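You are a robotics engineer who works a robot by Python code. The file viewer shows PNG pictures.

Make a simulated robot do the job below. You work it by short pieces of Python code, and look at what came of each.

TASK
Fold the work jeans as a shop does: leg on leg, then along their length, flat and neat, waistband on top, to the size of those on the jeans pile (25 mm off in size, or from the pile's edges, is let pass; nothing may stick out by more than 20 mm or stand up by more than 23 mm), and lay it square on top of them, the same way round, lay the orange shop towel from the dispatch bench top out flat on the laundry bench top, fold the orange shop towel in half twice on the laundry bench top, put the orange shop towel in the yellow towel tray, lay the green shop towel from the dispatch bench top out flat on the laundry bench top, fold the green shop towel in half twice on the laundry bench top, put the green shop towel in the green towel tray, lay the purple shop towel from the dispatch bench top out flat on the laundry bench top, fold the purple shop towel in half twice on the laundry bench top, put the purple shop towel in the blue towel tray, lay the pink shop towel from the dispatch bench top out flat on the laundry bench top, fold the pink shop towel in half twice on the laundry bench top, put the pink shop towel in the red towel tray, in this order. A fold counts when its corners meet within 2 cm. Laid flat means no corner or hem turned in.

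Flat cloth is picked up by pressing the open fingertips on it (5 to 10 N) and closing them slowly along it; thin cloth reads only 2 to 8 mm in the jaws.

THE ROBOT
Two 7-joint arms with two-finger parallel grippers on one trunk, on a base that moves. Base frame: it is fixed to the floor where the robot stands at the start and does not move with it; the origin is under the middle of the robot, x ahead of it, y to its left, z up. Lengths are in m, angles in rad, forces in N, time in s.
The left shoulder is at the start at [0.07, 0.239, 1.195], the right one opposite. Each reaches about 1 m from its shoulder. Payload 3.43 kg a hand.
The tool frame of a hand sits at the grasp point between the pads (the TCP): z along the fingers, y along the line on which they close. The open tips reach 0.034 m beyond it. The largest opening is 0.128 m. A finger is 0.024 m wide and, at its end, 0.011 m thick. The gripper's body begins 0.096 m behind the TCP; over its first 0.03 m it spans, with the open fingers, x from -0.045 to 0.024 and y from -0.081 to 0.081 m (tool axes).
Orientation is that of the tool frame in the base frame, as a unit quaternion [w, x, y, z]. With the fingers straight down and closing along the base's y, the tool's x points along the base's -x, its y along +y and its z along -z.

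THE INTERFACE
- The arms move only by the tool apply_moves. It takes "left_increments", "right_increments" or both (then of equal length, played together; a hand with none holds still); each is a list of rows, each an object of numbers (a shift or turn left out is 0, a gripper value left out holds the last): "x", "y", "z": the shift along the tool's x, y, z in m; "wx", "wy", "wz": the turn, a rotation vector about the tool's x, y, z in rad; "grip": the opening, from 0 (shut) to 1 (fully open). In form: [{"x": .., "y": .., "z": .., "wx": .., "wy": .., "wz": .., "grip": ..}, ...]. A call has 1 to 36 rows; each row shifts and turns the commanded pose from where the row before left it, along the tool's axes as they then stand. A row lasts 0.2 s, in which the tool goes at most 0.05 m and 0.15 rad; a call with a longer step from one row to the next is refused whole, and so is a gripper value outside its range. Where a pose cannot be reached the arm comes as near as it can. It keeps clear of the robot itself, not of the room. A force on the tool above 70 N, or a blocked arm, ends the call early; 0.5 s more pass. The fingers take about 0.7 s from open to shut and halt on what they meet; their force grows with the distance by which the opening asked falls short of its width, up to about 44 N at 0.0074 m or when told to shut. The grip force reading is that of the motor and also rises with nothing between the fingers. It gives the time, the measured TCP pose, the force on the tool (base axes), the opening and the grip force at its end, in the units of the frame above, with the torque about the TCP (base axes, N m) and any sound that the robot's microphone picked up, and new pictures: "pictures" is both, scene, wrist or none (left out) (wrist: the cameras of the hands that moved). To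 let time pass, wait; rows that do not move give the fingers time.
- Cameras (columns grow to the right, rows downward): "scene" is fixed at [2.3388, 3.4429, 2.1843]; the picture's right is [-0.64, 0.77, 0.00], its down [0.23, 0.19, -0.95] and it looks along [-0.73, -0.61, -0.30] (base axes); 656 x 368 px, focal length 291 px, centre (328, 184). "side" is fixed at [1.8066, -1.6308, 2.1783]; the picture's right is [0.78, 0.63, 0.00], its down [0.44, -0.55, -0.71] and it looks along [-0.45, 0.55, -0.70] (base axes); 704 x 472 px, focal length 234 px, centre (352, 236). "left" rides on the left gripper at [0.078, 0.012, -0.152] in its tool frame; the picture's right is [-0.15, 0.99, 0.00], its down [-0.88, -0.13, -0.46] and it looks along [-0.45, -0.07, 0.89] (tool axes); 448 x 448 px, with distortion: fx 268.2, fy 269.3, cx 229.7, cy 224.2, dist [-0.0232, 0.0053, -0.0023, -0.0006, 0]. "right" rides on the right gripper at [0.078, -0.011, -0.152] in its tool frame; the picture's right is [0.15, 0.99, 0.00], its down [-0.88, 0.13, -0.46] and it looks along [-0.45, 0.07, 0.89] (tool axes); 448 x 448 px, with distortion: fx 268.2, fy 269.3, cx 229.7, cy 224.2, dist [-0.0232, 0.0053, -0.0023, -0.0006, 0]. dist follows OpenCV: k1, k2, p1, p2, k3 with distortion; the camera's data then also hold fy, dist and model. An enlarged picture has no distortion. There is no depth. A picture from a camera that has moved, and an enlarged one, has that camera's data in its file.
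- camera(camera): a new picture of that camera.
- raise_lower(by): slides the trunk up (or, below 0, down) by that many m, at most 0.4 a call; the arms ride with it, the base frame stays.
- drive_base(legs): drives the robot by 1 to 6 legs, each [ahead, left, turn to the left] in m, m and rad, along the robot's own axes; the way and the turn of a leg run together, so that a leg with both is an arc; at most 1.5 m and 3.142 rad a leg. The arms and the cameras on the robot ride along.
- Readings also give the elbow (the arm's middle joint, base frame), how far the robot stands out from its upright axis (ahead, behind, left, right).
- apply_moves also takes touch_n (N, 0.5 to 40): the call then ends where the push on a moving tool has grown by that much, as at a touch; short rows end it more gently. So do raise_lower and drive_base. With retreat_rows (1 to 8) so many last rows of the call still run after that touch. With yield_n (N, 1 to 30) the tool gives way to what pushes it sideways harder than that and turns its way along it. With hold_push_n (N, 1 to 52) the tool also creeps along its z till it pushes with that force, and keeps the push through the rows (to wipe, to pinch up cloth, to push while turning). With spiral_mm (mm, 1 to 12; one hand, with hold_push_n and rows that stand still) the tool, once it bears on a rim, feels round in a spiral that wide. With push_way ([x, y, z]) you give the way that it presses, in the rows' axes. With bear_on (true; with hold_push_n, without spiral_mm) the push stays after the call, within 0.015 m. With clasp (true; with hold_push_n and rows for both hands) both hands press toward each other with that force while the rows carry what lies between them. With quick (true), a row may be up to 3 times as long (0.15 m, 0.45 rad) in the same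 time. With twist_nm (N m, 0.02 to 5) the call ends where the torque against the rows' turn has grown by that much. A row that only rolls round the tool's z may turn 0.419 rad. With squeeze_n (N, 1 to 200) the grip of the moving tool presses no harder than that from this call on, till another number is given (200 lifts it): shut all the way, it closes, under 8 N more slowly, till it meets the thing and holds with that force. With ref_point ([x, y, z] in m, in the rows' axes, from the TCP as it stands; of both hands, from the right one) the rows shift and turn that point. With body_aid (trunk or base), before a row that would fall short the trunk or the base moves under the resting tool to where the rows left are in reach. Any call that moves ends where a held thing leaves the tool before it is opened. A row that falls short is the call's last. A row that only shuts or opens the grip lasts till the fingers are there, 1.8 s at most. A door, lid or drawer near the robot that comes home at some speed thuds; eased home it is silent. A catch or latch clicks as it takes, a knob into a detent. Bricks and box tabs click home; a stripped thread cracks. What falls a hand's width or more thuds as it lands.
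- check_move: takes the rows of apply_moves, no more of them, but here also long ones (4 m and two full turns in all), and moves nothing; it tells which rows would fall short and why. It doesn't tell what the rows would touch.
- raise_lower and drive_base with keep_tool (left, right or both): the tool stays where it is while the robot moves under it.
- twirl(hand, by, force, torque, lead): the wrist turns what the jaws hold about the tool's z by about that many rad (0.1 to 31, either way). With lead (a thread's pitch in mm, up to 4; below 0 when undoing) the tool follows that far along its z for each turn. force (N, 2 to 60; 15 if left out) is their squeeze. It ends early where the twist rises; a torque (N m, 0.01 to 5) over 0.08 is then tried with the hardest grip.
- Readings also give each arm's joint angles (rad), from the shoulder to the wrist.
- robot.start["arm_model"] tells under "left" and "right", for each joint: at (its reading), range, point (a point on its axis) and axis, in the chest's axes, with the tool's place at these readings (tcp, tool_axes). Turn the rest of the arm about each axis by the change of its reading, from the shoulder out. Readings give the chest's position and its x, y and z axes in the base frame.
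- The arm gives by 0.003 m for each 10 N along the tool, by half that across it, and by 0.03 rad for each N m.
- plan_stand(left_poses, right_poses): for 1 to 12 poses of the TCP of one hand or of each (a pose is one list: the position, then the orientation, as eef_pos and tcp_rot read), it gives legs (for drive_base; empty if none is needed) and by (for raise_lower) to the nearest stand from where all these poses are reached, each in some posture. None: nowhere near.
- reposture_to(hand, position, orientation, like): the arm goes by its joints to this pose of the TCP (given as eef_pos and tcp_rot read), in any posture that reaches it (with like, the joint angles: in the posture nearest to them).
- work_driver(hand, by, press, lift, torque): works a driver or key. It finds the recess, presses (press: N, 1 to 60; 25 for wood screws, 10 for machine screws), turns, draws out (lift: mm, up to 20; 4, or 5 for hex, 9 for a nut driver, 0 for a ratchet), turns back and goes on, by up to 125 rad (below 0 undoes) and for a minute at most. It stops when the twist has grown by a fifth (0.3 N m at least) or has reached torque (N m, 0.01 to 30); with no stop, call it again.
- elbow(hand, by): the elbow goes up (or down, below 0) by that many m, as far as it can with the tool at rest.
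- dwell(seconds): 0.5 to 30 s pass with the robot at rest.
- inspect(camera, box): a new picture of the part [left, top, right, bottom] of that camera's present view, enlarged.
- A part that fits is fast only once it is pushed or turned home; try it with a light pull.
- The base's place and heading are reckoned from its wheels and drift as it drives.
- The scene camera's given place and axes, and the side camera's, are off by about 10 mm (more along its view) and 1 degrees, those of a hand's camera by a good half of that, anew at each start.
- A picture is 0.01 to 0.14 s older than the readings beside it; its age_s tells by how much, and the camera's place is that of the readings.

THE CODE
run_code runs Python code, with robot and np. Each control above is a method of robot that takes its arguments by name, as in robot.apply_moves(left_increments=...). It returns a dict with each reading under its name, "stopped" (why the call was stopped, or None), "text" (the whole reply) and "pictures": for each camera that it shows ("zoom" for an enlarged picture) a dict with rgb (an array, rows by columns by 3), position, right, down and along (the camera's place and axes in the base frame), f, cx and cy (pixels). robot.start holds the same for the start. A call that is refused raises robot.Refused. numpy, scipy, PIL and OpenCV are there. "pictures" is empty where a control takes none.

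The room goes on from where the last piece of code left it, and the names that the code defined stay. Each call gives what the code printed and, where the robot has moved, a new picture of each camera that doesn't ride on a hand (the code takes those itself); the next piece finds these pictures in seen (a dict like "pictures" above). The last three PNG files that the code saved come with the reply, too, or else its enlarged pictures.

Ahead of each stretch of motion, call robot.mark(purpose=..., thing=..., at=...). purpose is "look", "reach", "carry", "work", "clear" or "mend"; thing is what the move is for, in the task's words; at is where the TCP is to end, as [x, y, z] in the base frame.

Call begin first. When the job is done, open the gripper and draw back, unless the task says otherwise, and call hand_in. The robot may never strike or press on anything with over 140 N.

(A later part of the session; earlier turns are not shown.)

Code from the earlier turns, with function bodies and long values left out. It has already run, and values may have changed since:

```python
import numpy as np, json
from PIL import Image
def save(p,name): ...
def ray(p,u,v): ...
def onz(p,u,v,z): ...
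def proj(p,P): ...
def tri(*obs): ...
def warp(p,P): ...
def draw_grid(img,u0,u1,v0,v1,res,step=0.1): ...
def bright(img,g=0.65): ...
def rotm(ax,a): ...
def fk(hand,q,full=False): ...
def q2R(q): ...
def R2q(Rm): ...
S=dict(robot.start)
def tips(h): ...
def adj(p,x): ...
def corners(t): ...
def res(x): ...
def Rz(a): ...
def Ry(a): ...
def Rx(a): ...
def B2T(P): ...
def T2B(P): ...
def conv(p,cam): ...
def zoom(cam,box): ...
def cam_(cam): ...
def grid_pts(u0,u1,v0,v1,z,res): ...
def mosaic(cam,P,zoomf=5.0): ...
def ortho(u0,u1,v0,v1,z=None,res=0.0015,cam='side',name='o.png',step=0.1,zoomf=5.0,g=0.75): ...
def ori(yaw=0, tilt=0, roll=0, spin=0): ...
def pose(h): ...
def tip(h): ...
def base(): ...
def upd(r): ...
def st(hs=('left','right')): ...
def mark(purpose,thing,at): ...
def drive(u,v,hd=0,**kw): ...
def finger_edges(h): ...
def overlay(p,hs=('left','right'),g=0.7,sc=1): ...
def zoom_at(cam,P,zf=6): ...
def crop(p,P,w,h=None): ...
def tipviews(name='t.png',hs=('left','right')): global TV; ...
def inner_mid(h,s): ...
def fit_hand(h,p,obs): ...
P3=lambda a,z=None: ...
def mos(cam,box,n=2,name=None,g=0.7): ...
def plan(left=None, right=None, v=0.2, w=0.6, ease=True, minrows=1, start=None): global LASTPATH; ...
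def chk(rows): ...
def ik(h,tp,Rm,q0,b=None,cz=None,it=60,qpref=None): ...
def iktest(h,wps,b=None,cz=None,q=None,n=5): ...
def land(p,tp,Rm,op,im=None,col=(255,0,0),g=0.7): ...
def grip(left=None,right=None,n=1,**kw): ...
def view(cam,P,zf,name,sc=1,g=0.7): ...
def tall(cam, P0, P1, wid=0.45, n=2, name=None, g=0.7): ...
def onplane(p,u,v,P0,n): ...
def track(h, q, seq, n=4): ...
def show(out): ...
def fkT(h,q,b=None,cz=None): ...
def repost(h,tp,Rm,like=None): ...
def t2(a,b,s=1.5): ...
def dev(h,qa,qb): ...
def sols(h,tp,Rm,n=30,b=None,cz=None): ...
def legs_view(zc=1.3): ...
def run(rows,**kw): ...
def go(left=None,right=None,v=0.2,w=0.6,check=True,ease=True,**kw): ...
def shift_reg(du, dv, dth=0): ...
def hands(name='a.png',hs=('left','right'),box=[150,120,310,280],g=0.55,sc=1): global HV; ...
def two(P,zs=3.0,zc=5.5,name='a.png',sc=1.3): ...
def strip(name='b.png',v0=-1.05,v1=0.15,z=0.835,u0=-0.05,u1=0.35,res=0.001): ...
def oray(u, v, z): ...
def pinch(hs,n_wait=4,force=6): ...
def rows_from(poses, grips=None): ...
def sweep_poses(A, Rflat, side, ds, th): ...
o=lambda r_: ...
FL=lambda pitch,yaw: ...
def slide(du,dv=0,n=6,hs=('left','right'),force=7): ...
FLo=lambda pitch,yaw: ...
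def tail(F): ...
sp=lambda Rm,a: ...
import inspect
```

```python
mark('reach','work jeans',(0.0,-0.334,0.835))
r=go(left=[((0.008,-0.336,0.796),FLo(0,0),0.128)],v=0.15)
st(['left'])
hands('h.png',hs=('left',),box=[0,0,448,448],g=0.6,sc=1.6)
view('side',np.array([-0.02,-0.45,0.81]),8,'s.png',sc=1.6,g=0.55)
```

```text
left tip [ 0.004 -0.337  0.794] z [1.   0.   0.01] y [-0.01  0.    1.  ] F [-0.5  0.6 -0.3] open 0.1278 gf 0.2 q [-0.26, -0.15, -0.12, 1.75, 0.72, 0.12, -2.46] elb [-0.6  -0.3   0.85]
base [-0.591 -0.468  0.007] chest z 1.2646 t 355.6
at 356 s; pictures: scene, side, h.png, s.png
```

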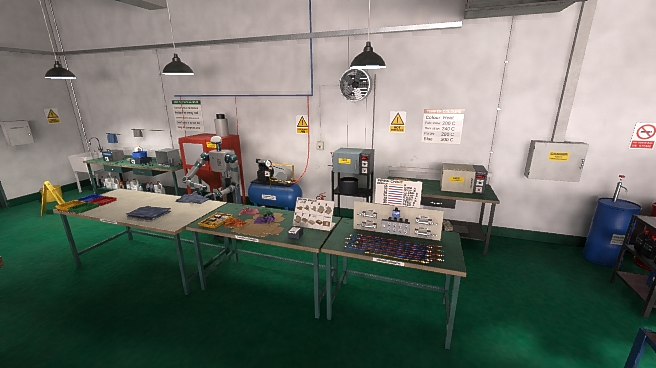

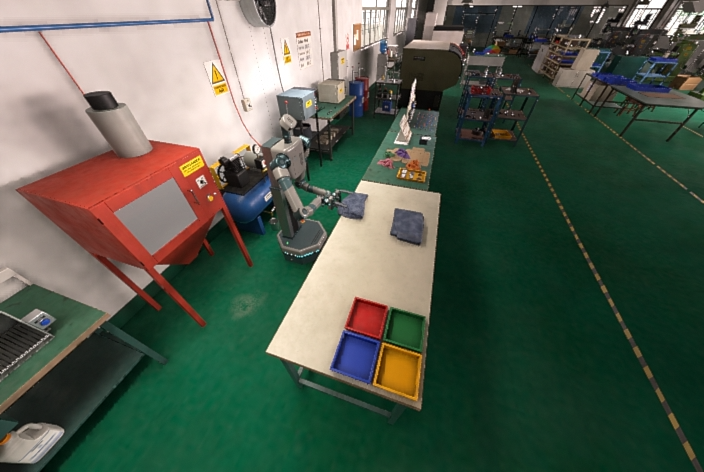

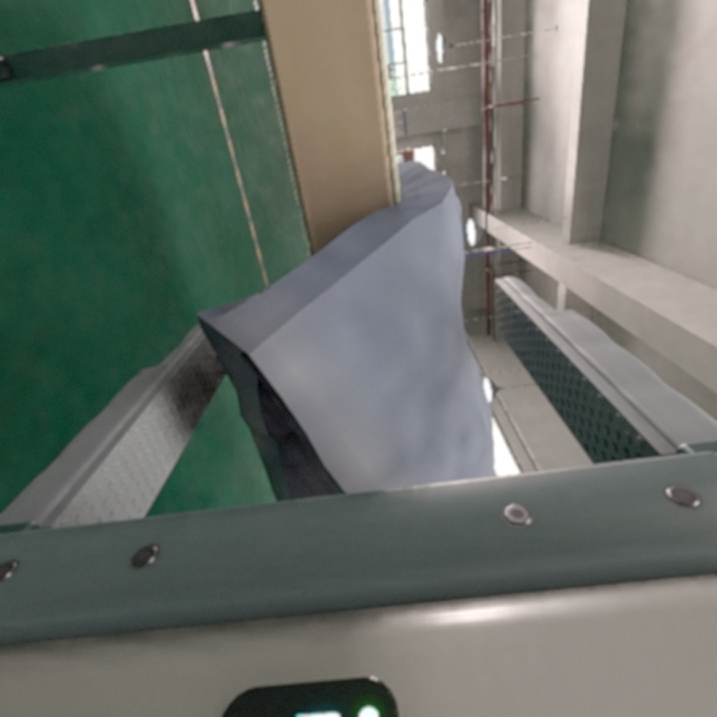

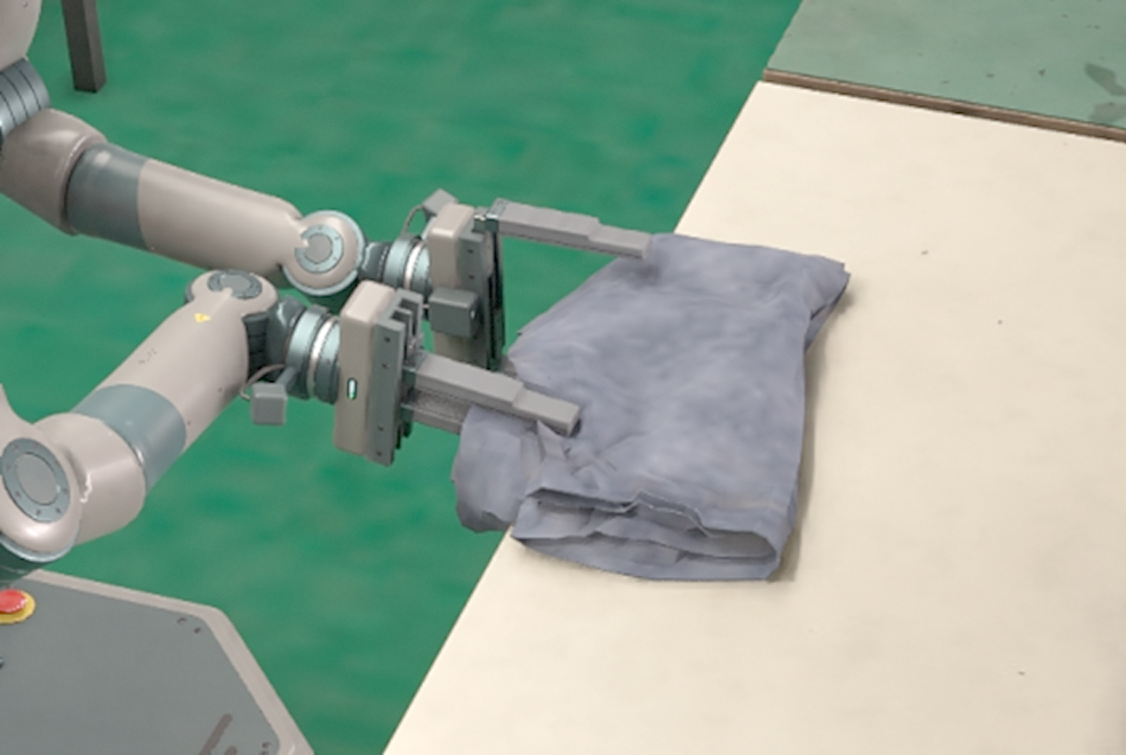

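```python
r=go(left=[((0.004,-0.336,0.815),FLo(0,0),0.128),((-0.012,-0.336,0.842),FLo(0,0),0.115),((-0.016,-0.336,0.853),FLo(3,0),0.062)],v=0.07)
st(['left'])
hands('h.png',hs=('left',),box=[0,0,448,448],g=0.6,sc=1.6)
view('side',np.array([-0.02,-0.45,0.81]),8,'s.png',sc=1.6,g=0.55)
```

```text
Traceback (most recent call last):
  File "code110", line 1, in <module>
    r=go(left=[((0.004,-0.336,0.815),FLo(0,0),0.128),((-0.012,-0.336,0.842),FLo(0,0),0.115),((-0.016,-0.336,0.853),FLo(3,0),0.062)],v=0.07)
  File "code55", line 26, in go
    if not c.startswith('every'): raise RuntimeError(c)
                                  ^^^^^^^^^^^^^^^^^^^^^
RuntimeError: left hand would fall short: row 1, 2, 3, 5, 6, 7 (row 1: the arm would meet the robot's body; short by 0.007 m and 0.0 rad; another posture of the arm reaches the last pose; with body_aid the robot looks for a place from which the rows are in reach)
at 356 s; pictures: scene, side
```

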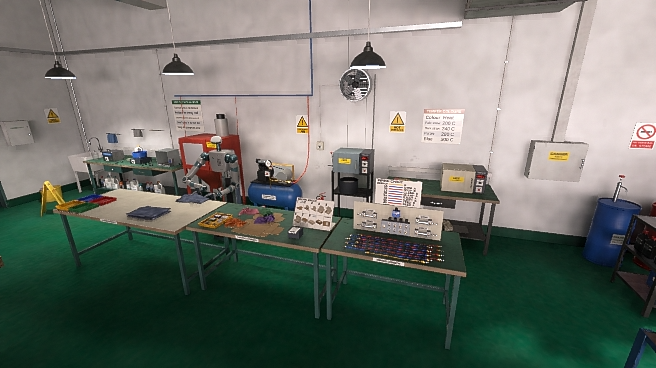

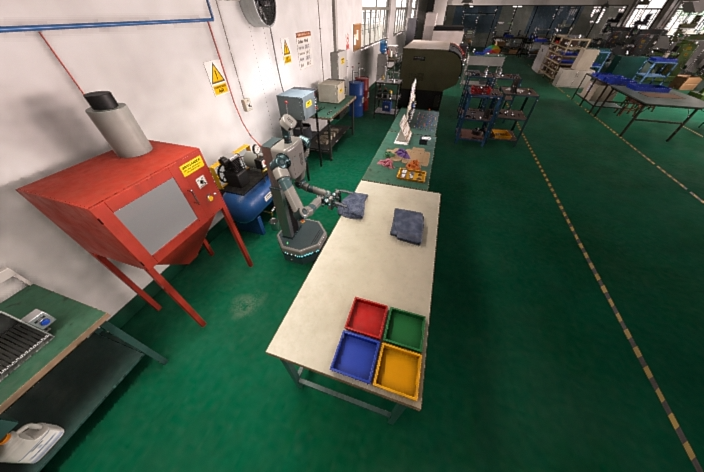

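```python
print([j['range'] for j in robot.start['arm_model']['left']['joints']] if 'joints' in robot.start['arm_model']['left'] else robot.start['arm_model']['left'])
for yaw in (0,-3,-6):
  for dv in (0,0.005):
    rows=plan(left=[((0.004,-0.336+dv,0.815),FLo(0,yaw/2),0.128),((-0.012,-0.336+dv,0.842),FLo(0,yaw),0.115),((-0.016,-0.336+dv,0.853),FLo(3,yaw),0.062)],v=0.07)
    print(yaw,dv,chk(rows)['text'][:200])
```

```text
{'at': [1.87274, 0.16912, -1.37986, 1.42558, -1.30324, 1.84342, -1.81951], 'range': [[-1.15192, 2.96706], [-0.40143, 2.56563], [-2.56563, 2.56563], [0.03491, 2.51327], [-2.86234, 2.86234], [-2.00713, 2.00713], [-3.00197, 3.00197]], 'point': [[0.0657, 0.1653, 0.0003], [0.0657, 0.2414, 0.0002], [0.1866, 0.2631, 0.0383], [0.4717, 0.2822, 0.1347], [0.527, 0.1917, 0.1725], [0.5809, -0.0218, 0.235], [0.5812, -0.0219, 0.18]], 'axis': [[0.0, -1.0, 0.0017], [-0.3008, 0.0016, 0.9537], [-0.9401, -0.1688, -0.2962], [0.3258, -0.1887, -0.9264], [-0.2355, 0.9328, -0.2728], [0.9692, 0.2462, 0.0053], [-0.0061, 0.0023, 1.0]], 'slides': [False, False, False, False, False, False, False], 'tcp': [0.5823, -0.0223, -0.001], 'tool_axes': [[-1.0, -0.0001, -0.0061], [0.0, 1.0, -0.0023], [0.0061, -0.0023, -1.0]]}
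0 0 left hand would fall short: row 1, 2, 3, 5, 6, 7 (row 1: the arm would meet the robot's body; short by 0.007 m and 0.0 rad; another posture of the arm reaches the last pose; with body_aid the robot lo
0 0.005 left hand would fall short: row 1, 2, 3, 5, 6, 7 (row 1: the arm would meet the robot's body; short by 0.008 m and 0.0 rad; another posture of the arm reaches the last pose; with body_aid the robot lo
-3 0 left hand would fall short: row 1, 2, 3, 4, 5, 6, 7 (row 1: the arm would meet the robot's body; short by 0.007 m and 0.017 rad; another posture of the arm reaches the last pose; with body_aid the rob
-3 0.005 left hand would fall short: row 1, 2, 3, 4, 5, 6, 7 (row 1: the arm would meet the robot's body; short by 0.007 m and 0.0 rad; another posture of the arm reaches the last pose; with body_aid the robot
-6 0 left hand would fall short: row 3 (row 3: the arm would meet the robot's body; short by 0.011 m and 0.017 rad; another posture of the arm reaches the last pose; with body_aid the robot looks for a pla
-6 0.005 left hand would fall short: row 5 (row 5: the arm would meet the robot's body; short by 0.011 m and 0.017 rad; another posture of the arm reaches the last pose; with body_aid the robot looks for a pla
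at 356 s; pictures: scene, side
```

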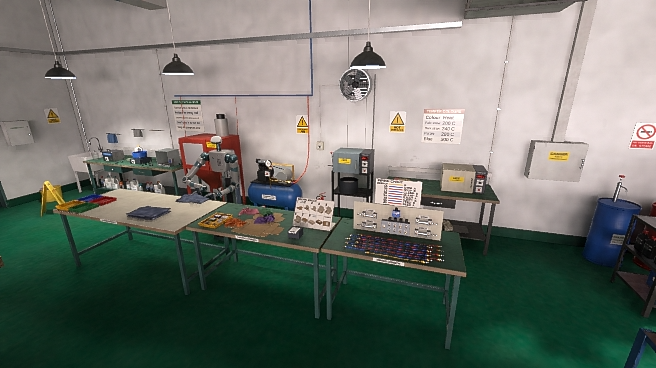

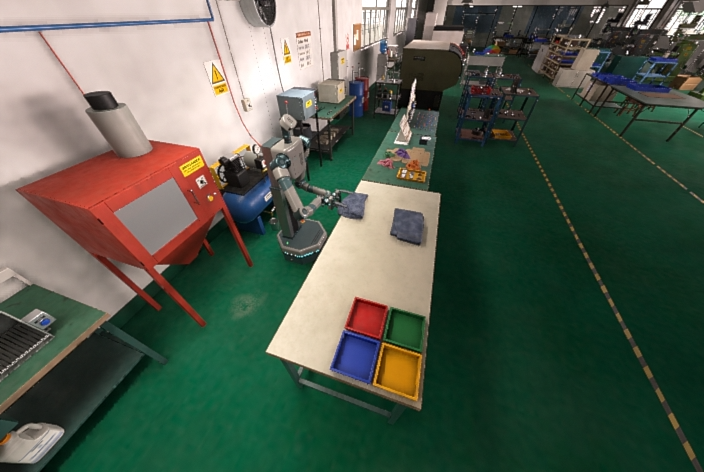

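```python
r=upd(robot.elbow(hand='left',by=0.03)); print(r['text'][:200]); st(['left'])
rows=plan(left=[((0.004,-0.336,0.815),FLo(0,0),0.128),((-0.012,-0.336,0.842),FLo(0,0),0.115),((-0.016,-0.336,0.853),FLo(3,0),0.062)],v=0.07)
c=chk(rows)['text']; print(c)
if c.startswith('every'):
    run(rows); st(['left'])
    hands('h.png',hs=('left',),box=[0,0,448,448],g=0.6,sc=1.6)
    view('side',np.array([-0.02,-0.45,0.81]),8,'s.png',sc=1.6,g=0.55)
```

```text
time: 356.1
left_eef_pos: [0.5626, -0.0889, 0.7935]
left_tcp_rot: [0.405, 0.4, 0.581, 0.582]
left_contact_force: [0.2, 0.0, 0.3]
left_moment: [0.01, 0.0, 0.01]
left_opening: 0.1278
left_grip_force: 0.
left tip [ 0.004 -0.337  0.794] z [1.   0.   0.01] y [-0.01  0.01  1.  ] F [ 0.2 -0.1  0.3] open 0.1278 gf 0.1 q [-0.26, -0.15, -0.12, 1.75, 0.72, 0.11, -2.46] elb [-0.6  -0.3   0.85]
base [-0.591 -0.468  0.007] chest z 1.2646 t 356.1
left hand would fall short: row 1, 2, 3, 5, 6, 7 (row 1: the arm would meet the robot's body; short by 0.007 m and 0.0 rad; another posture of the arm reaches the last pose; with body_aid the robot looks for a place from which the rows are in reach)
at 356 s; pictures: scene, side
```

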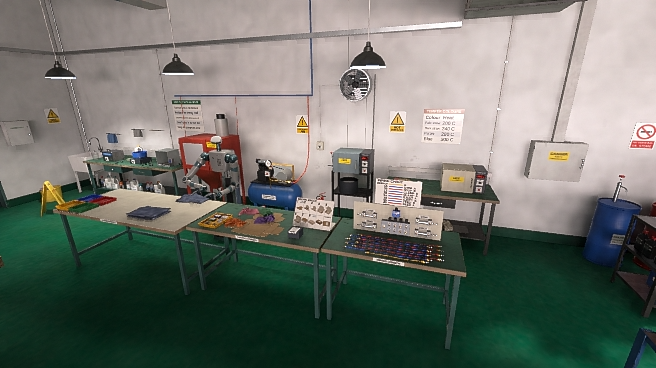

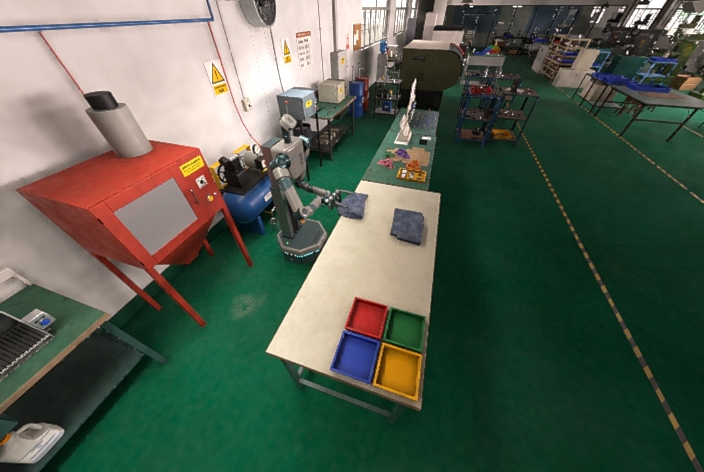

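```python
print(r['text'][-400:])
r=upd(robot.elbow(hand='left',by=-0.03)); print(r['text'][-300:]); st(['left'])
rows=plan(left=[((0.004,-0.336,0.815),FLo(0,0),0.128),((-0.012,-0.336,0.842),FLo(0,0),0.115),((-0.016,-0.336,0.853),FLo(3,0),0.062)],v=0.07)
c=chk(rows)['text']; print(c)
if c.startswith('every'):
    run(rows); st(['left'])
    hands('h.png',hs=('left',),box=[0,0,448,448],g=0.6,sc=1.6)
    view('side',np.array([-0.02,-0.45,0.81]),8,'s.png',sc=1.6,g=0.55)
```

```text
right_grip_force: 40.8
right_joint angles: [0.682, 0.504, -1.658, 1.946, -0.806, -1.543, 0.148]
right_elbow: [0.5274, -0.6892, 0.9581]
trunk travel left (down, up): [-0.744, 0.196]
robot x, y, heading: [0.0826, -0.4086, 0.365]
stands out: [0.612, 0.299, 0.307, 0.486]
chest position: [0.0872, -0.4116, 1.2646]
chest axes: [[0.9341, 0.3571, -0.0022], [-0.3571, 0.9341, 0.0007], [0.0023, 0.0002, 1.0]]
ht_elbow: [0.5274, -0.6892, 0.9581]
trunk travel left (down, up): [-0.744, 0.196]
robot x, y, heading: [0.0826, -0.4086, 0.365]
stands out: [0.612, 0.299, 0.303, 0.486]
chest position: [0.0871, -0.4113, 1.2642]
chest axes: [[0.9341, 0.3571, -0.0022], [-0.3571, 0.9341, 0.0005], [0.0022, 0.0003, 1.0]]
left tip [ 0.005 -0.337  0.794] z [1.   0.   0.01] y [-0.01  0.01  1.  ] F [-0.6  0.  -0.5] open 0.1278 gf 0.1 q [-0.24, -0.07, -0.22, 1.75, 1.18, 0.2, -2.86] elb [-0.59 -0.27  0.84]
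base [-0.591 -0.468  0.007] chest z 1.2642 t 357.4
left hand would fall short: row 2, 3, 4, 5, 6, 7 (row 2: the arm would meet the robot's body; short by 0.006 m and 0.0 rad; another posture of the arm reaches the last pose; with body_aid the robot looks for a place from which the rows are in reach)
at 357 s; pictures: scene, side
```

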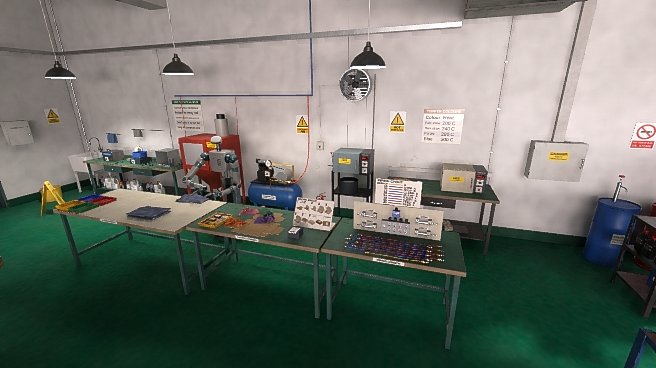

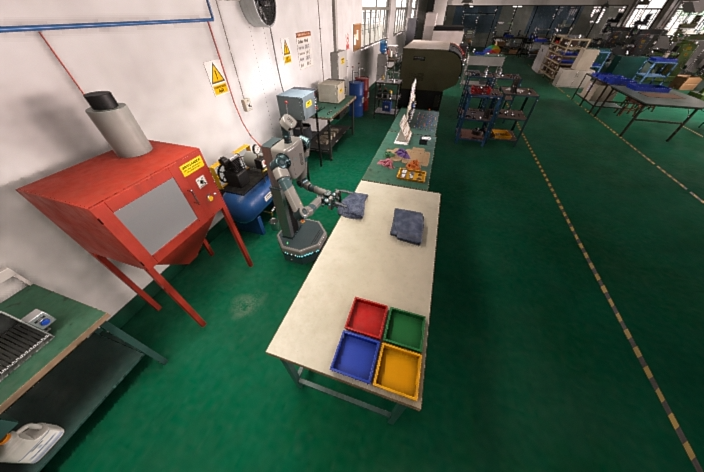

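```python
for yaw in (-6,-9,-12,-15):
  for y2 in (yaw,0):
    rows=plan(left=[((0.004,-0.336,0.815),FLo(0,yaw),0.128),((-0.012,-0.336,0.842),FLo(3,yaw),0.115),((-0.016,-0.336,0.853),FLo(10,yaw),0.062),((-0.012,-0.336,0.84),FLo(10,y2),0.03)],v=0.07)
    print(yaw,y2,chk(rows)['text'][:200])
```

```text
-6 -6 left hand would fall short: row 4 (row 4: the arm would meet the robot's body; short by 0.014 m and 0.017 rad; another posture of the arm reaches the last pose; with body_aid the robot looks for a pla
-6 0 left hand would fall short: row 4 (row 4: the arm would meet the robot's body; short by 0.014 m and 0.017 rad; another posture of the arm reaches the last pose; with body_aid the robot looks for a pla
-9 -9 left hand would fall short: row 5 (row 5: the arm would meet the robot's body; short by 0.011 m and 0.035 rad; another posture of the arm reaches the last pose; with body_aid the robot looks for a pla
-9 0 left hand would fall short: row 4 (row 4: the arm would meet the robot's body; short by 0.014 m and 0.017 rad; another posture of the arm reaches the last pose; with body_aid the robot looks for a pla
-12 -12 left hand would fall short: row 5 (row 5: the arm would meet the robot's body; short by 0.009 m and 0.017 rad; another posture of the arm reaches the last pose; with body_aid the robot looks for a pla
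-12 0 left hand would fall short: row 5 (row 5: the arm would meet the robot's body; short by 0.008 m and 0.017 rad; another posture of the arm reaches the last pose; with body_aid the robot looks for a pla
-15 -15 every row is in reach
-15 0 left hand would fall short: row 7 (row 7: the arm would meet the robot's body; short by 0.007 m and 0.07 rad; another posture of the arm reaches the last pose; with body_aid the robot looks for a plac
at 357 s; pictures: scene, side
```

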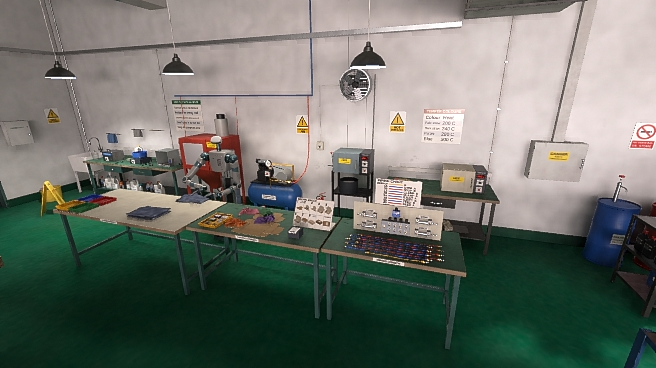

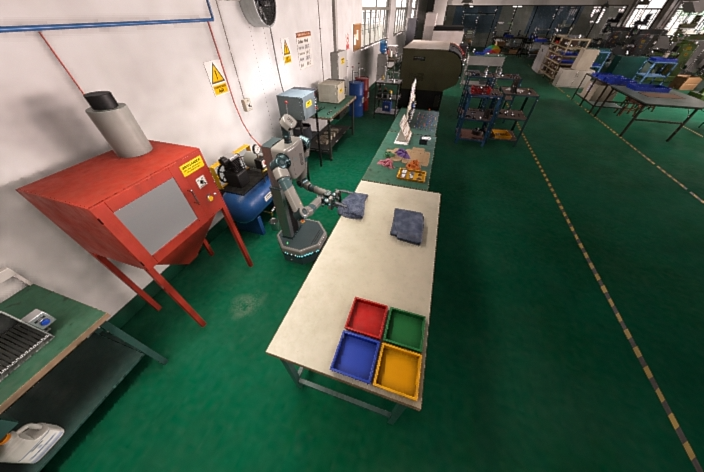

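```python
from scipy.optimize import least_squares
q0=np.array(S['left_joint angles'])
def solve_q(tp,q5,q6,qs):
    def f(x):
        q=np.r_[x[:4],q5,q6,x[4]]; p,a,pts=fkT('left',q)
        return np.r_[(p-tp)*10,a[2,0]*3,(pts[3][1]+0.265)*2]
    s=least_squares(f,np.r_[qs[:4],qs[6]]); q=np.r_[s.x[:4],q5,q6,s.x[4]]; p,a,pts=fkT('left',q)
    return q,np.degrees(np.arctan2(a[1,2],a[0,2])),np.degrees(-np.arcsin(a[2,2])),pts[3],s.cost
for tp,q5,q6 in [((0.004,-0.337,0.794),1.18,0.2),((0.004,-0.336,0.805),1.1,0.1),((0.004,-0.336,0.815),1.0,0.0),((-0.005,-0.336,0.83),0.9,-0.1),((-0.012,-0.336,0.842),0.6,-0.17),((-0.016,-0.336,0.853),0.2,-0.22),((-0.016,-0.336,0.853),-0.4,-0.25)]:
    q,y,p_,el,c=solve_q(np.array(tp),q5,q6,q0); print(np.round(q,2),'yaw %.1f pitch %.1f'%(y,p_),np.round(el,3),round(c,5))
```

```text
[-0.25 -0.07 -0.22  1.74  1.18  0.2  -2.87] yaw -0.4 pitch -0.2 [-0.593 -0.265  0.842] 0.0
[-0.25 -0.07 -0.18  1.78  1.1   0.1  -2.79] yaw -3.4 pitch -0.6 [-0.597 -0.265  0.843] 0.0
[-0.26 -0.08 -0.14  1.82  1.    0.   -2.68] yaw -6.4 pitch -0.4 [-0.599 -0.265  0.843] 0.0
[-0.28 -0.08 -0.11  1.89  0.9  -0.1  -2.58] yaw -9.1 pitch 0.1 [-0.608 -0.265  0.845] 0.0
[-0.3  -0.08 -0.11  1.96  0.6  -0.17 -2.28] yaw -9.9 pitch 1.5 [-0.615 -0.265  0.847] 0.0
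[-0.31 -0.08 -0.13  2.02  0.2  -0.22 -1.88] yaw -8.5 pitch 3.1 [-0.619 -0.265  0.848] 0.0
[ -0.31  -0.07  -0.2    2.03  -0.4   -0.25 -13.87] yaw -4.2 pitch 4.1 [-0.618 -0.265  0.847] 0.0
at 357 s; pictures: none, as the robot has not moved
```

```python
W1=[((0.004,-0.336,0.805),FLo(-0.5,-3.4),0.128),((0.004,-0.336,0.815),FLo(0,-6.4),0.128),((-0.005,-0.336,0.83),FLo(0.5,-9.1),0.122),((-0.012,-0.336,0.842),FLo(2,-9.9),0.112),((-0.016,-0.336,0.853),FLo(4,-8.5),0.062)]
for ext in ([],[((-0.014,-0.336,0.84),FLo(7,-3),0.03)],[((-0.014,-0.336,0.84),FLo(7,-3),0.03),((0.05,-0.336,1.04),FLo(15,-3),0.03)],[((-0.014,-0.336,0.84),FLo(7,-3),0.03),((0.05,-0.336,1.04),FLo(15,15),0.03)]):
    rows=plan(left=W1+ext,v=0.08); print(len(rows['left']),chk(rows)['text'][:250])
```

```text
6 left hand would fall short: row 5 (row 5: the arm would meet the robot's body; short by 0.01 m and 0.035 rad; another posture of the arm reaches the last pose; with body_aid the robot looks for a place from which the rows are in reach)
7 left hand would fall short: row 5 (row 5: the arm would meet the robot's body; short by 0.011 m and 0.035 rad; another posture of the arm reaches the last pose; with body_aid the robot looks for a place from which the rows are in reach)
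20 left hand would fall short: row 4 (row 4: the arm would meet the robot's body; short by 0.015 m and 0.035 rad; another posture of the arm reaches the last pose; with body_aid the robot looks for a place from which the rows are in reach)
20 left hand would fall short: row 4 (row 4: the arm would meet the robot's body; short by 0.015 m and 0.035 rad; another posture of the arm reaches the last pose; with body_aid the robot looks for a place from which the rows are in reach)
at 357 s; pictures: scene, side
```

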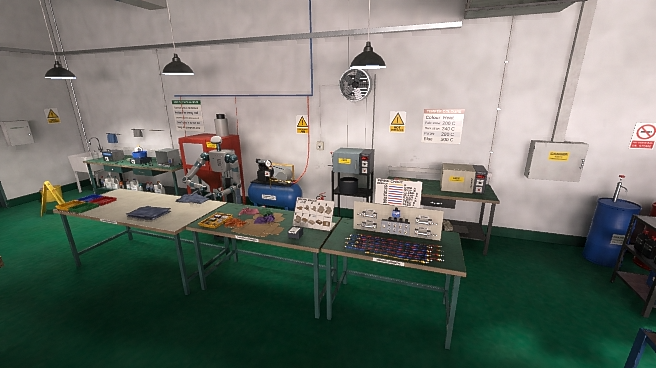

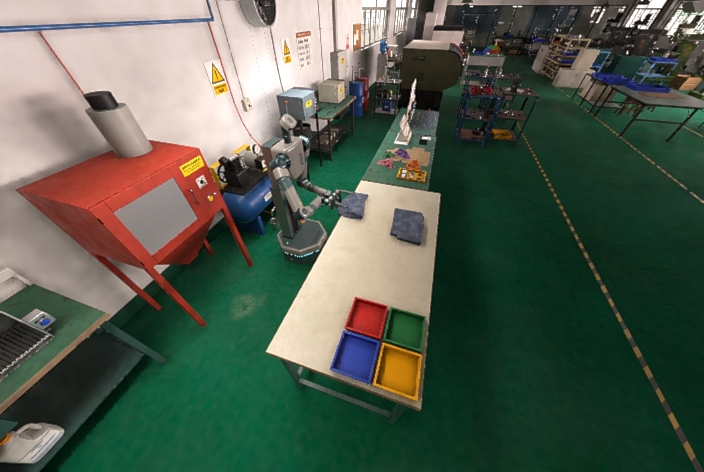

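```python
def rows_wp(h,wps):
    ps=[(tip(h),pose(h)[1])]+[(np.array(w[0]),w[1]) for w in wps]
    return {h:rows_from(ps,[w[2] for w in wps])}
for p1,y1,p2,y2 in [(3,-7.5,6,-12),(5,-6,9,-9),(1,-8,3,-15),(4,-7,10,-12),(7,-4,12,-8)]:
    W=[((0.004,-0.336,0.808),FLo(p1,y1),0.128),((0.002,-0.336,0.822),FLo(p2,y2),0.128),((-0.012,-0.336,0.842),FLo(max(p2,7),y2*0.8),0.112),((-0.016,-0.336,0.853),FLo(8,-7),0.062),((-0.016,-0.336,0.85),FLo(8,-3),0.06),((-0.016,-0.336,0.85),FLo(8,4),0.06),((-0.016,-0.336,0.85),FLo(8,11),0.06)]
    print(p1,y1,p2,y2,chk(rows_wp('left',W))['text'][:150])
```

```text
3 -7.5 6 -12 left hand would fall short: row 3 (row 3: the arm would meet the robot's body; short by 0.023 m and 0.035 rad; another posture of the arm reaches the 
5 -6 9 -9 left hand would fall short: row 1, 2, 3, 5, 6, 7 (row 1: the arm would meet the robot's body; short by 0.014 m and 0.105 rad; another posture of the a
1 -8 3 -15 left hand would fall short: row 3 (row 3: the arm would meet the robot's body; short by 0.017 m and 0.052 rad; another posture of the arm reaches the 
4 -7 10 -12 left hand would fall short: row 1, 2, 3, 6, 7 (row 1: the arm would meet the robot's body; short by 0.012 m and 0.105 rad; another posture of the arm 
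7 -4 12 -8 left hand would fall short: row 1, 2, 3, 7 (row 1: the arm would meet the robot's body; short by 0.016 m and 0.122 rad; another posture of the arm rea
at 357 s; pictures: scene, side
```

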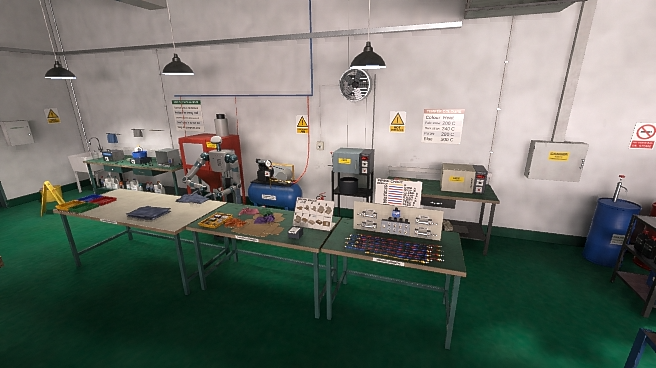

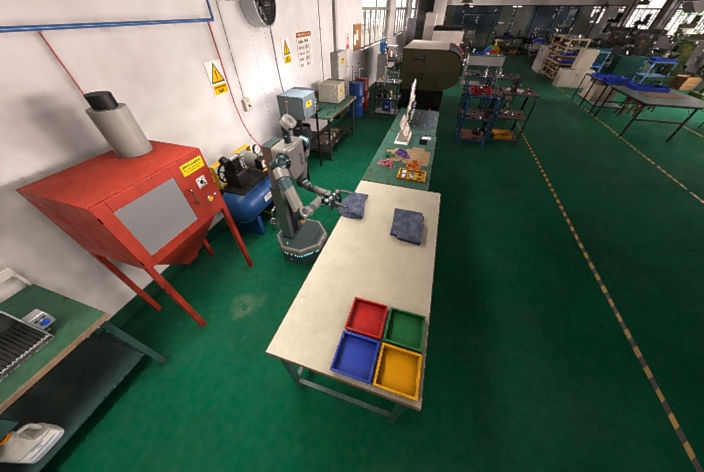

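```python
for z1,z2 in ((0.80,0.806),(0.808,0.815)):
 for p1,y1,p2,y2 in [(3,-7.5,6,-12),(2,-7.5,6,-14),(1,-8,4,-15),(3,-7.5,9,-13)]:
    W=[((0.004,-0.336,z1),FLo(p1,y1),0.128),((0.004,-0.336,z2),FLo(p2,y2),0.128),((0.002,-0.336,0.824),FLo(9,y2*0.85),0.128),((-0.006,-0.336,0.834),FLo(9,y2*0.7),0.12),((-0.012,-0.336,0.842),FLo(9,y2*0.5),0.112),((-0.016,-0.336,0.853),FLo(8,-3),0.062),((-0.016,-0.336,0.85),FLo(8,4),0.06),((-0.016,-0.336,0.85),FLo(8,11),0.06)]
    print(z1,p1,y1,p2,y2,chk(rows_wp('left',W))['text'][:130])
```

```text
0.8 3 -7.5 6 -12 left hand would fall short: row 3 (row 3: the arm would meet the robot's body; short by 0.014 m and 0.052 rad; another posture of 
0.8 2 -7.5 6 -14 left hand would fall short: row 3 (row 3: the arm would meet the robot's body; short by 0.01 m and 0.035 rad; another posture of t
0.8 1 -8 4 -15 left hand would fall short: row 3 (row 3: the arm would meet the robot's body; short by 0.014 m and 0.07 rad; another posture of t
0.8 3 -7.5 9 -13 left hand would fall short: row 3 (row 3: the arm would meet the robot's body; short by 0.016 m and 0.035 rad; another posture of 
0.808 3 -7.5 6 -12 left hand would fall short: row 3 (row 3: the arm would meet the robot's body; short by 0.009 m and 0.052 rad; another posture of 
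0.808 2 -7.5 6 -14 left hand would fall short: row 3 (row 3: the arm would meet the robot's body; short by 0.008 m and 0.052 rad; another posture of 
0.808 1 -8 4 -15 left hand would fall short: row 3 (row 3: the arm would meet the robot's body; short by 0.009 m and 0.07 rad; another posture of t
0.808 3 -7.5 9 -13 left hand would fall short: row 2 (row 2: the arm would meet the robot's body; short by 0.01 m and 0.122 rad; another posture of t
at 357 s; pictures: scene, side
```

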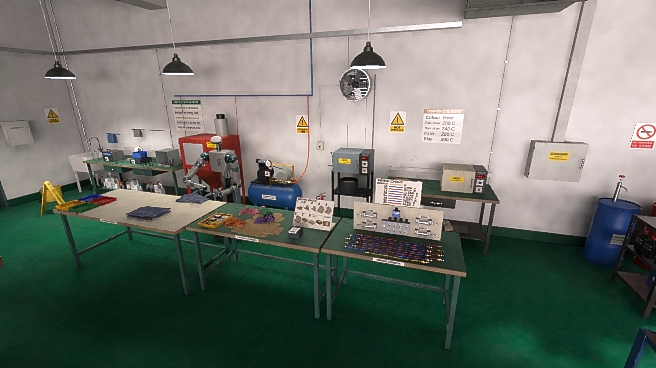

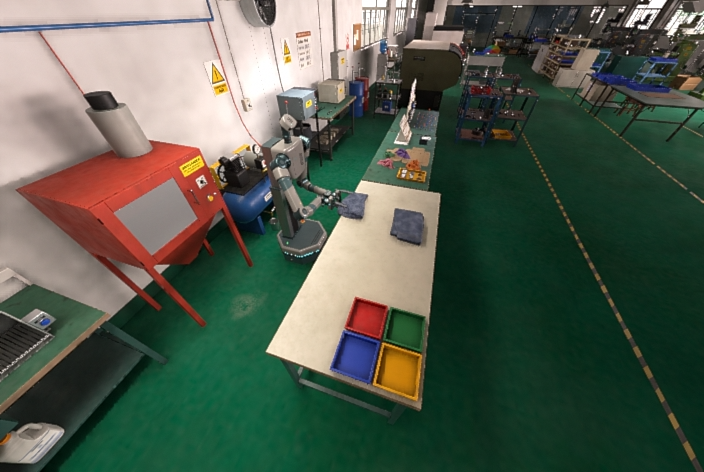

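```python
W=[((0.004,-0.336,0.804),FLo(2,-7.5),0.128),((0.004,-0.336,0.812),FLo(6,-14),0.128),((0.002,-0.336,0.818),FLo(9,-13),0.128),((0.0,-0.336,0.822),FLo(9,-10),0.128)]
r=run(rows_wp('left',W)); st(['left'])
hands('h.png',hs=('left',),box=[0,0,448,448],g=0.6,sc=1.6)
```

```text
>> left hand out of reach, approached as far as the arm can row 3 (row 3: the arm would meet the robot's body; short by 0.004 m and 0.035 rad)
OFF by {'left': array([ 0.005,  0.005, -0.007])}
left tip [ 0.005 -0.333  0.816] z [ 0.96 -0.23 -0.13] y [ 0.13 -0.03  0.99] F [ 0.1 -0.3 -0.2] open 0.1278 gf 0.1 q [-0.25, -0.15, 0.03, 1.94, 0.79, -0.4, -2.51] elb [-0.6  -0.3   0.85]
base [-0.591 -0.468  0.007] chest z 1.2647 t 358.9
at 359 s; pictures: scene, side, h.png
```

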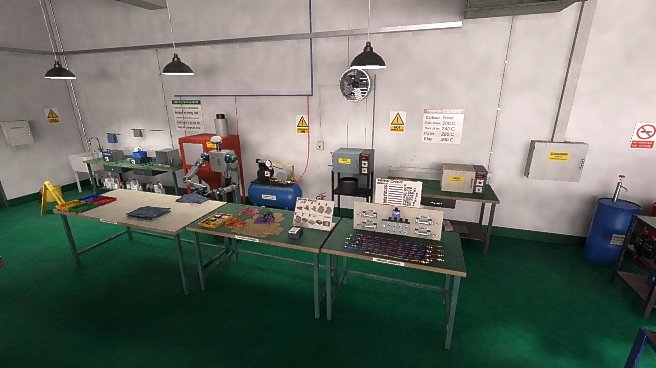

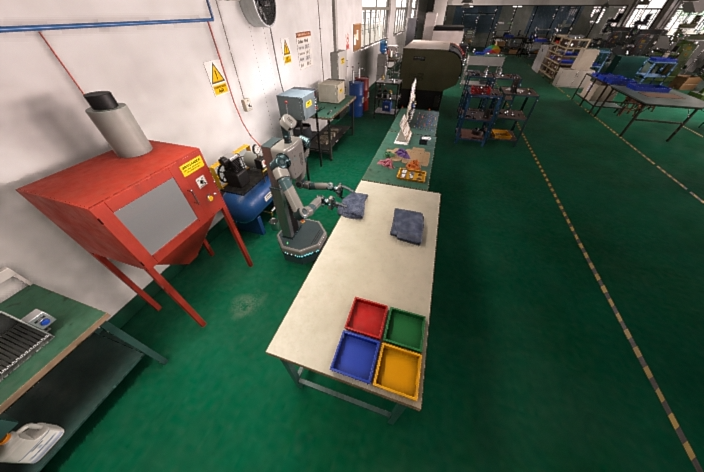

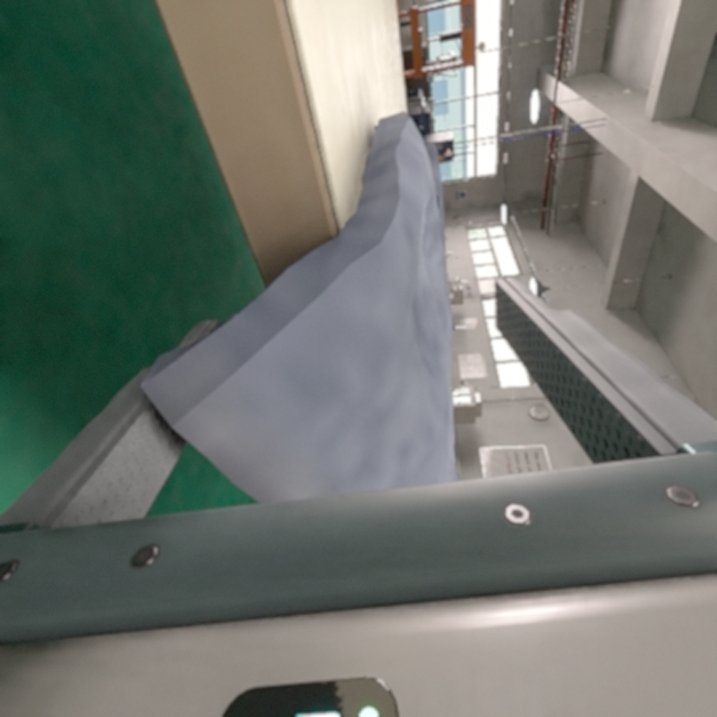

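```python
best=None
for y1,y2 in ((-8,-3),(-5,0),(-10,-6)):
    rows=plan(left=[((-0.003,-0.336,0.828),FLo(7,y1),0.128),((-0.016,-0.336,0.842),FLo(6,(y1+y2)/2),0.112),((-0.02,-0.336,0.853),FLo(6,y2),0.062)],v=0.06)
    c=chk(rows)['text']; print(y1,y2,len(rows['left']),c[:200])
    if c.startswith('every') and best is None: best=rows
if best is not None:
    run(best); st(['left'])
    hands('h.png',hs=('left',),box=[0,0,448,448],g=0.6,sc=1.6)
    view('side',np.array([-0.02,-0.45,0.81]),8,'s.png',sc=1.6,g=0.55)
```

```text
-8 -3 6 every row is in reach
-5 0 6 every row is in reach
-10 -6 6 every row is in reach
left tip [-0.02  -0.335  0.854] z [ 0.99 -0.06 -0.11] y [0.11 0.   0.99] F [-0.7 -0.8 -0.8] open 0.0622 gf 0.7 q [-0.32, -0.12, -0.16, 2.07, -0.23, -0.3, -1.5] elb [-0.63 -0.29  0.85]
base [-0.591 -0.468  0.007] chest z 1.2642 t 362.4
at 363 s; pictures: scene, side, h.png, s.png
```

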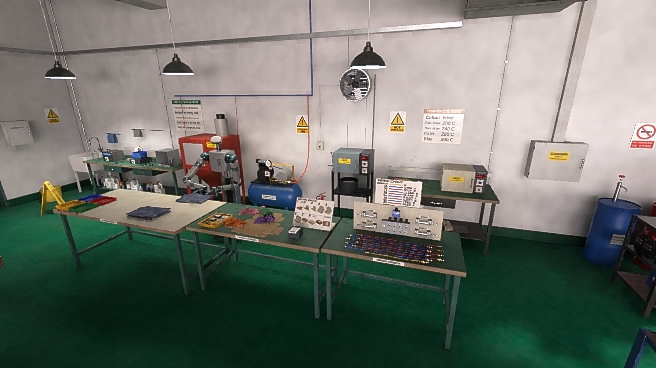

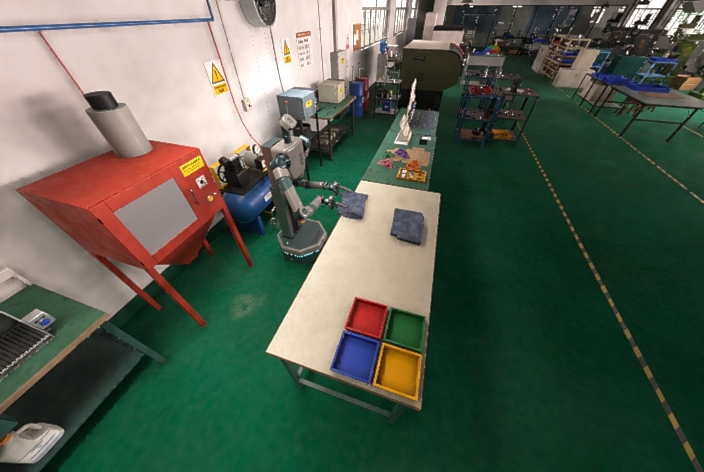

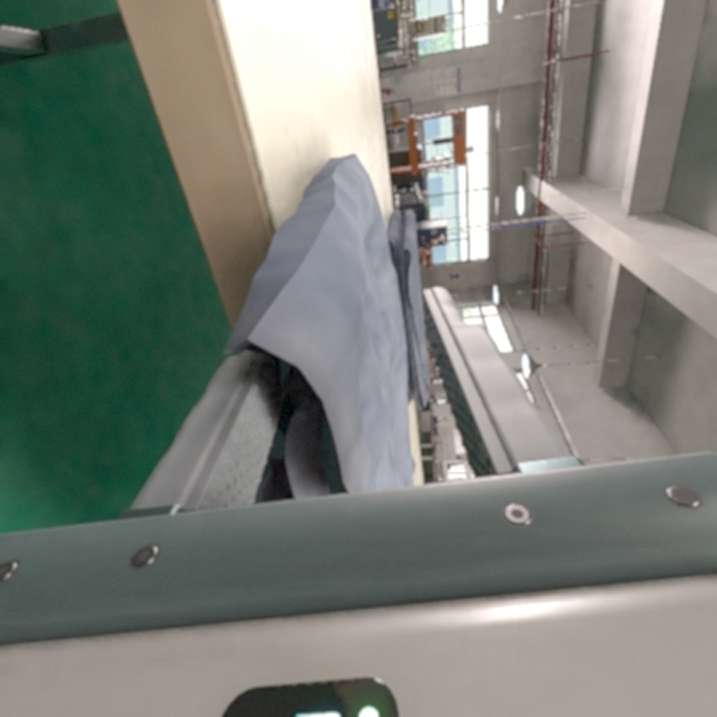

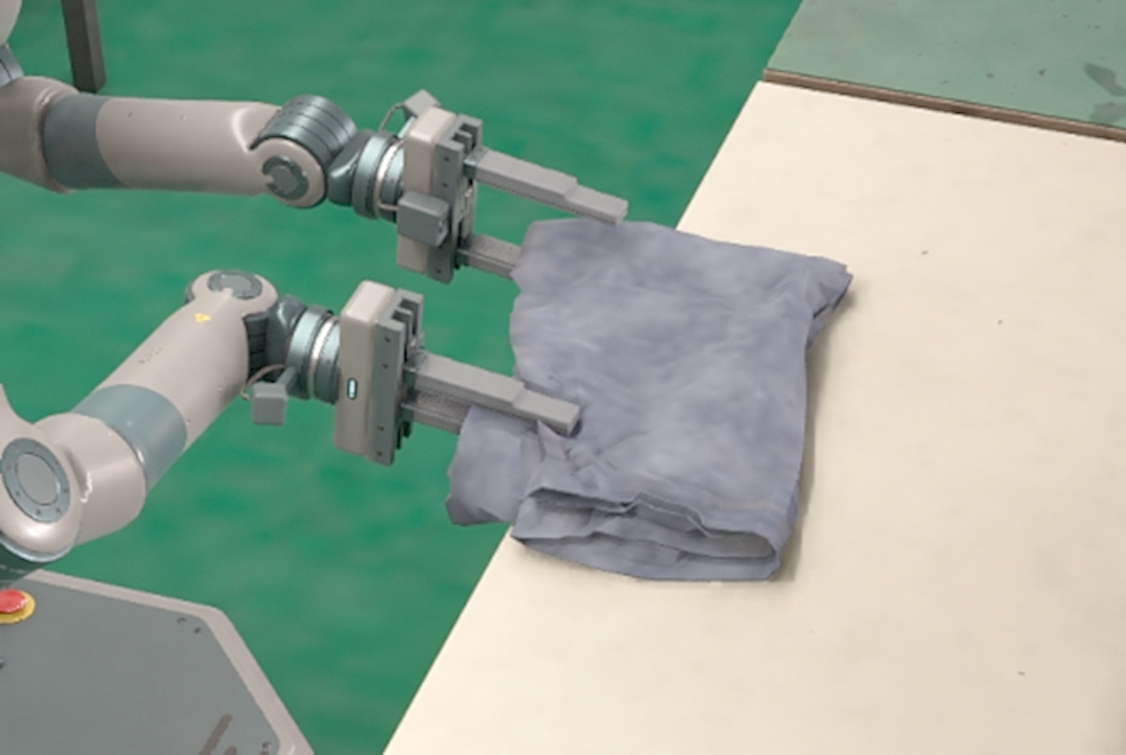

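```python
hands('h.png',hs=('left',),box=[120,170,280,330],g=0.4,sc=2)
p=HV['left']
for name,(x,y) in dict(a=(100,130)).items(): pass
print(np.round(p['position'],3))
pl=cam_('left')
for px in [(226/1.6,352/1.6),(250/1.6,345/1.6),(280/1.6,372/1.6),(262/1.6,470/1.6)]:
    o,d=ray(pl,*px); 
    for v_ in (-0.29,-0.323,-0.347): print(np.round(px),v_,np.round(o+d*(v_-o[1])/d[1],3))
```

```text
[-0.192 -0.253  0.892]
[141. 220.] -0.29 [-0.122 -0.29   0.851]
[141. 220.] -0.323 [-0.059 -0.323  0.814]
[141. 220.] -0.347 [-0.013 -0.347  0.787]
[156. 216.] -0.29 [-0.12  -0.29   0.855]
[156. 216.] -0.323 [-0.054 -0.323  0.822]
[156. 216.] -0.347 [-0.007 -0.347  0.798]
[175. 232.] -0.29 [-0.131 -0.29   0.865]
[175. 232.] -0.323 [-0.076 -0.323  0.84 ]
[175. 232.] -0.347 [-0.036 -0.347  0.822]
[164. 294.] -0.29 [-0.155 -0.29   0.869]
[164. 294.] -0.323 [-0.121 -0.323  0.849]
[164. 294.] -0.347 [-0.096 -0.347  0.834]
at 363 s; pictures: h.png
```

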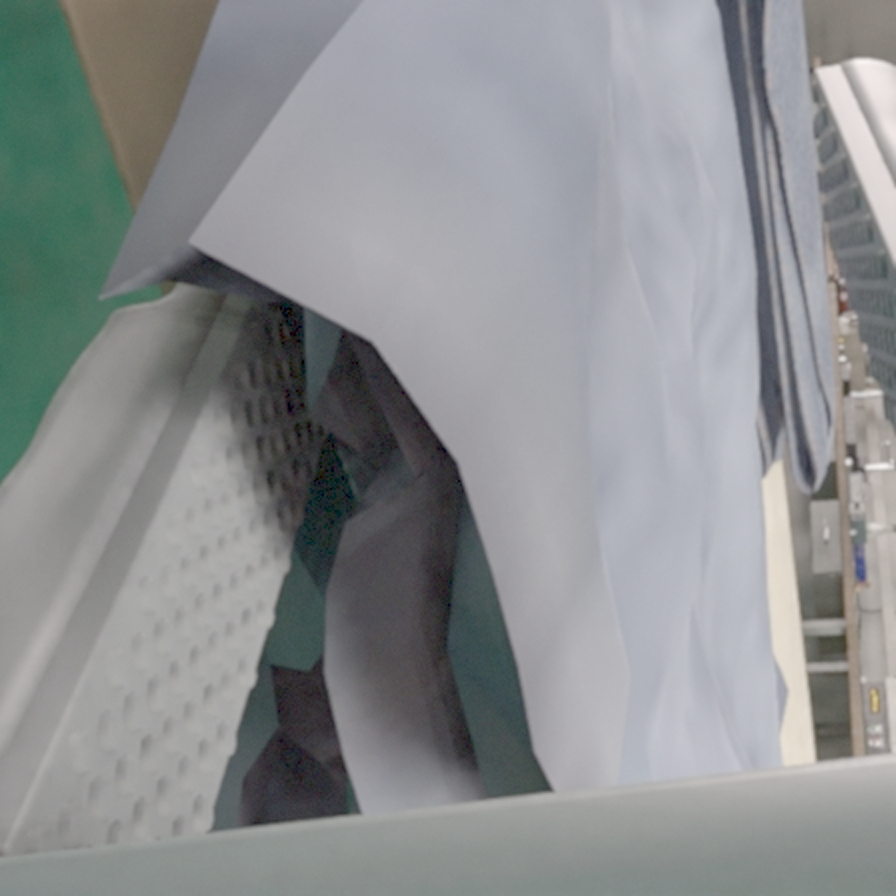

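```python
ps=view('side',np.array([-0.06,-0.34,0.84]),20,'s.png',sc=1.6,g=0.5)
pc=view('scene',np.array([-0.06,-0.34,0.84]),20,'c.png',sc=1.6,g=0.5)
Image.fromarray(overlay(HV['left'],('left',),g=0.4,sc=2)).save('h.png')
```

```text
at 363 s; pictures: s.png, c.png, h.png
```

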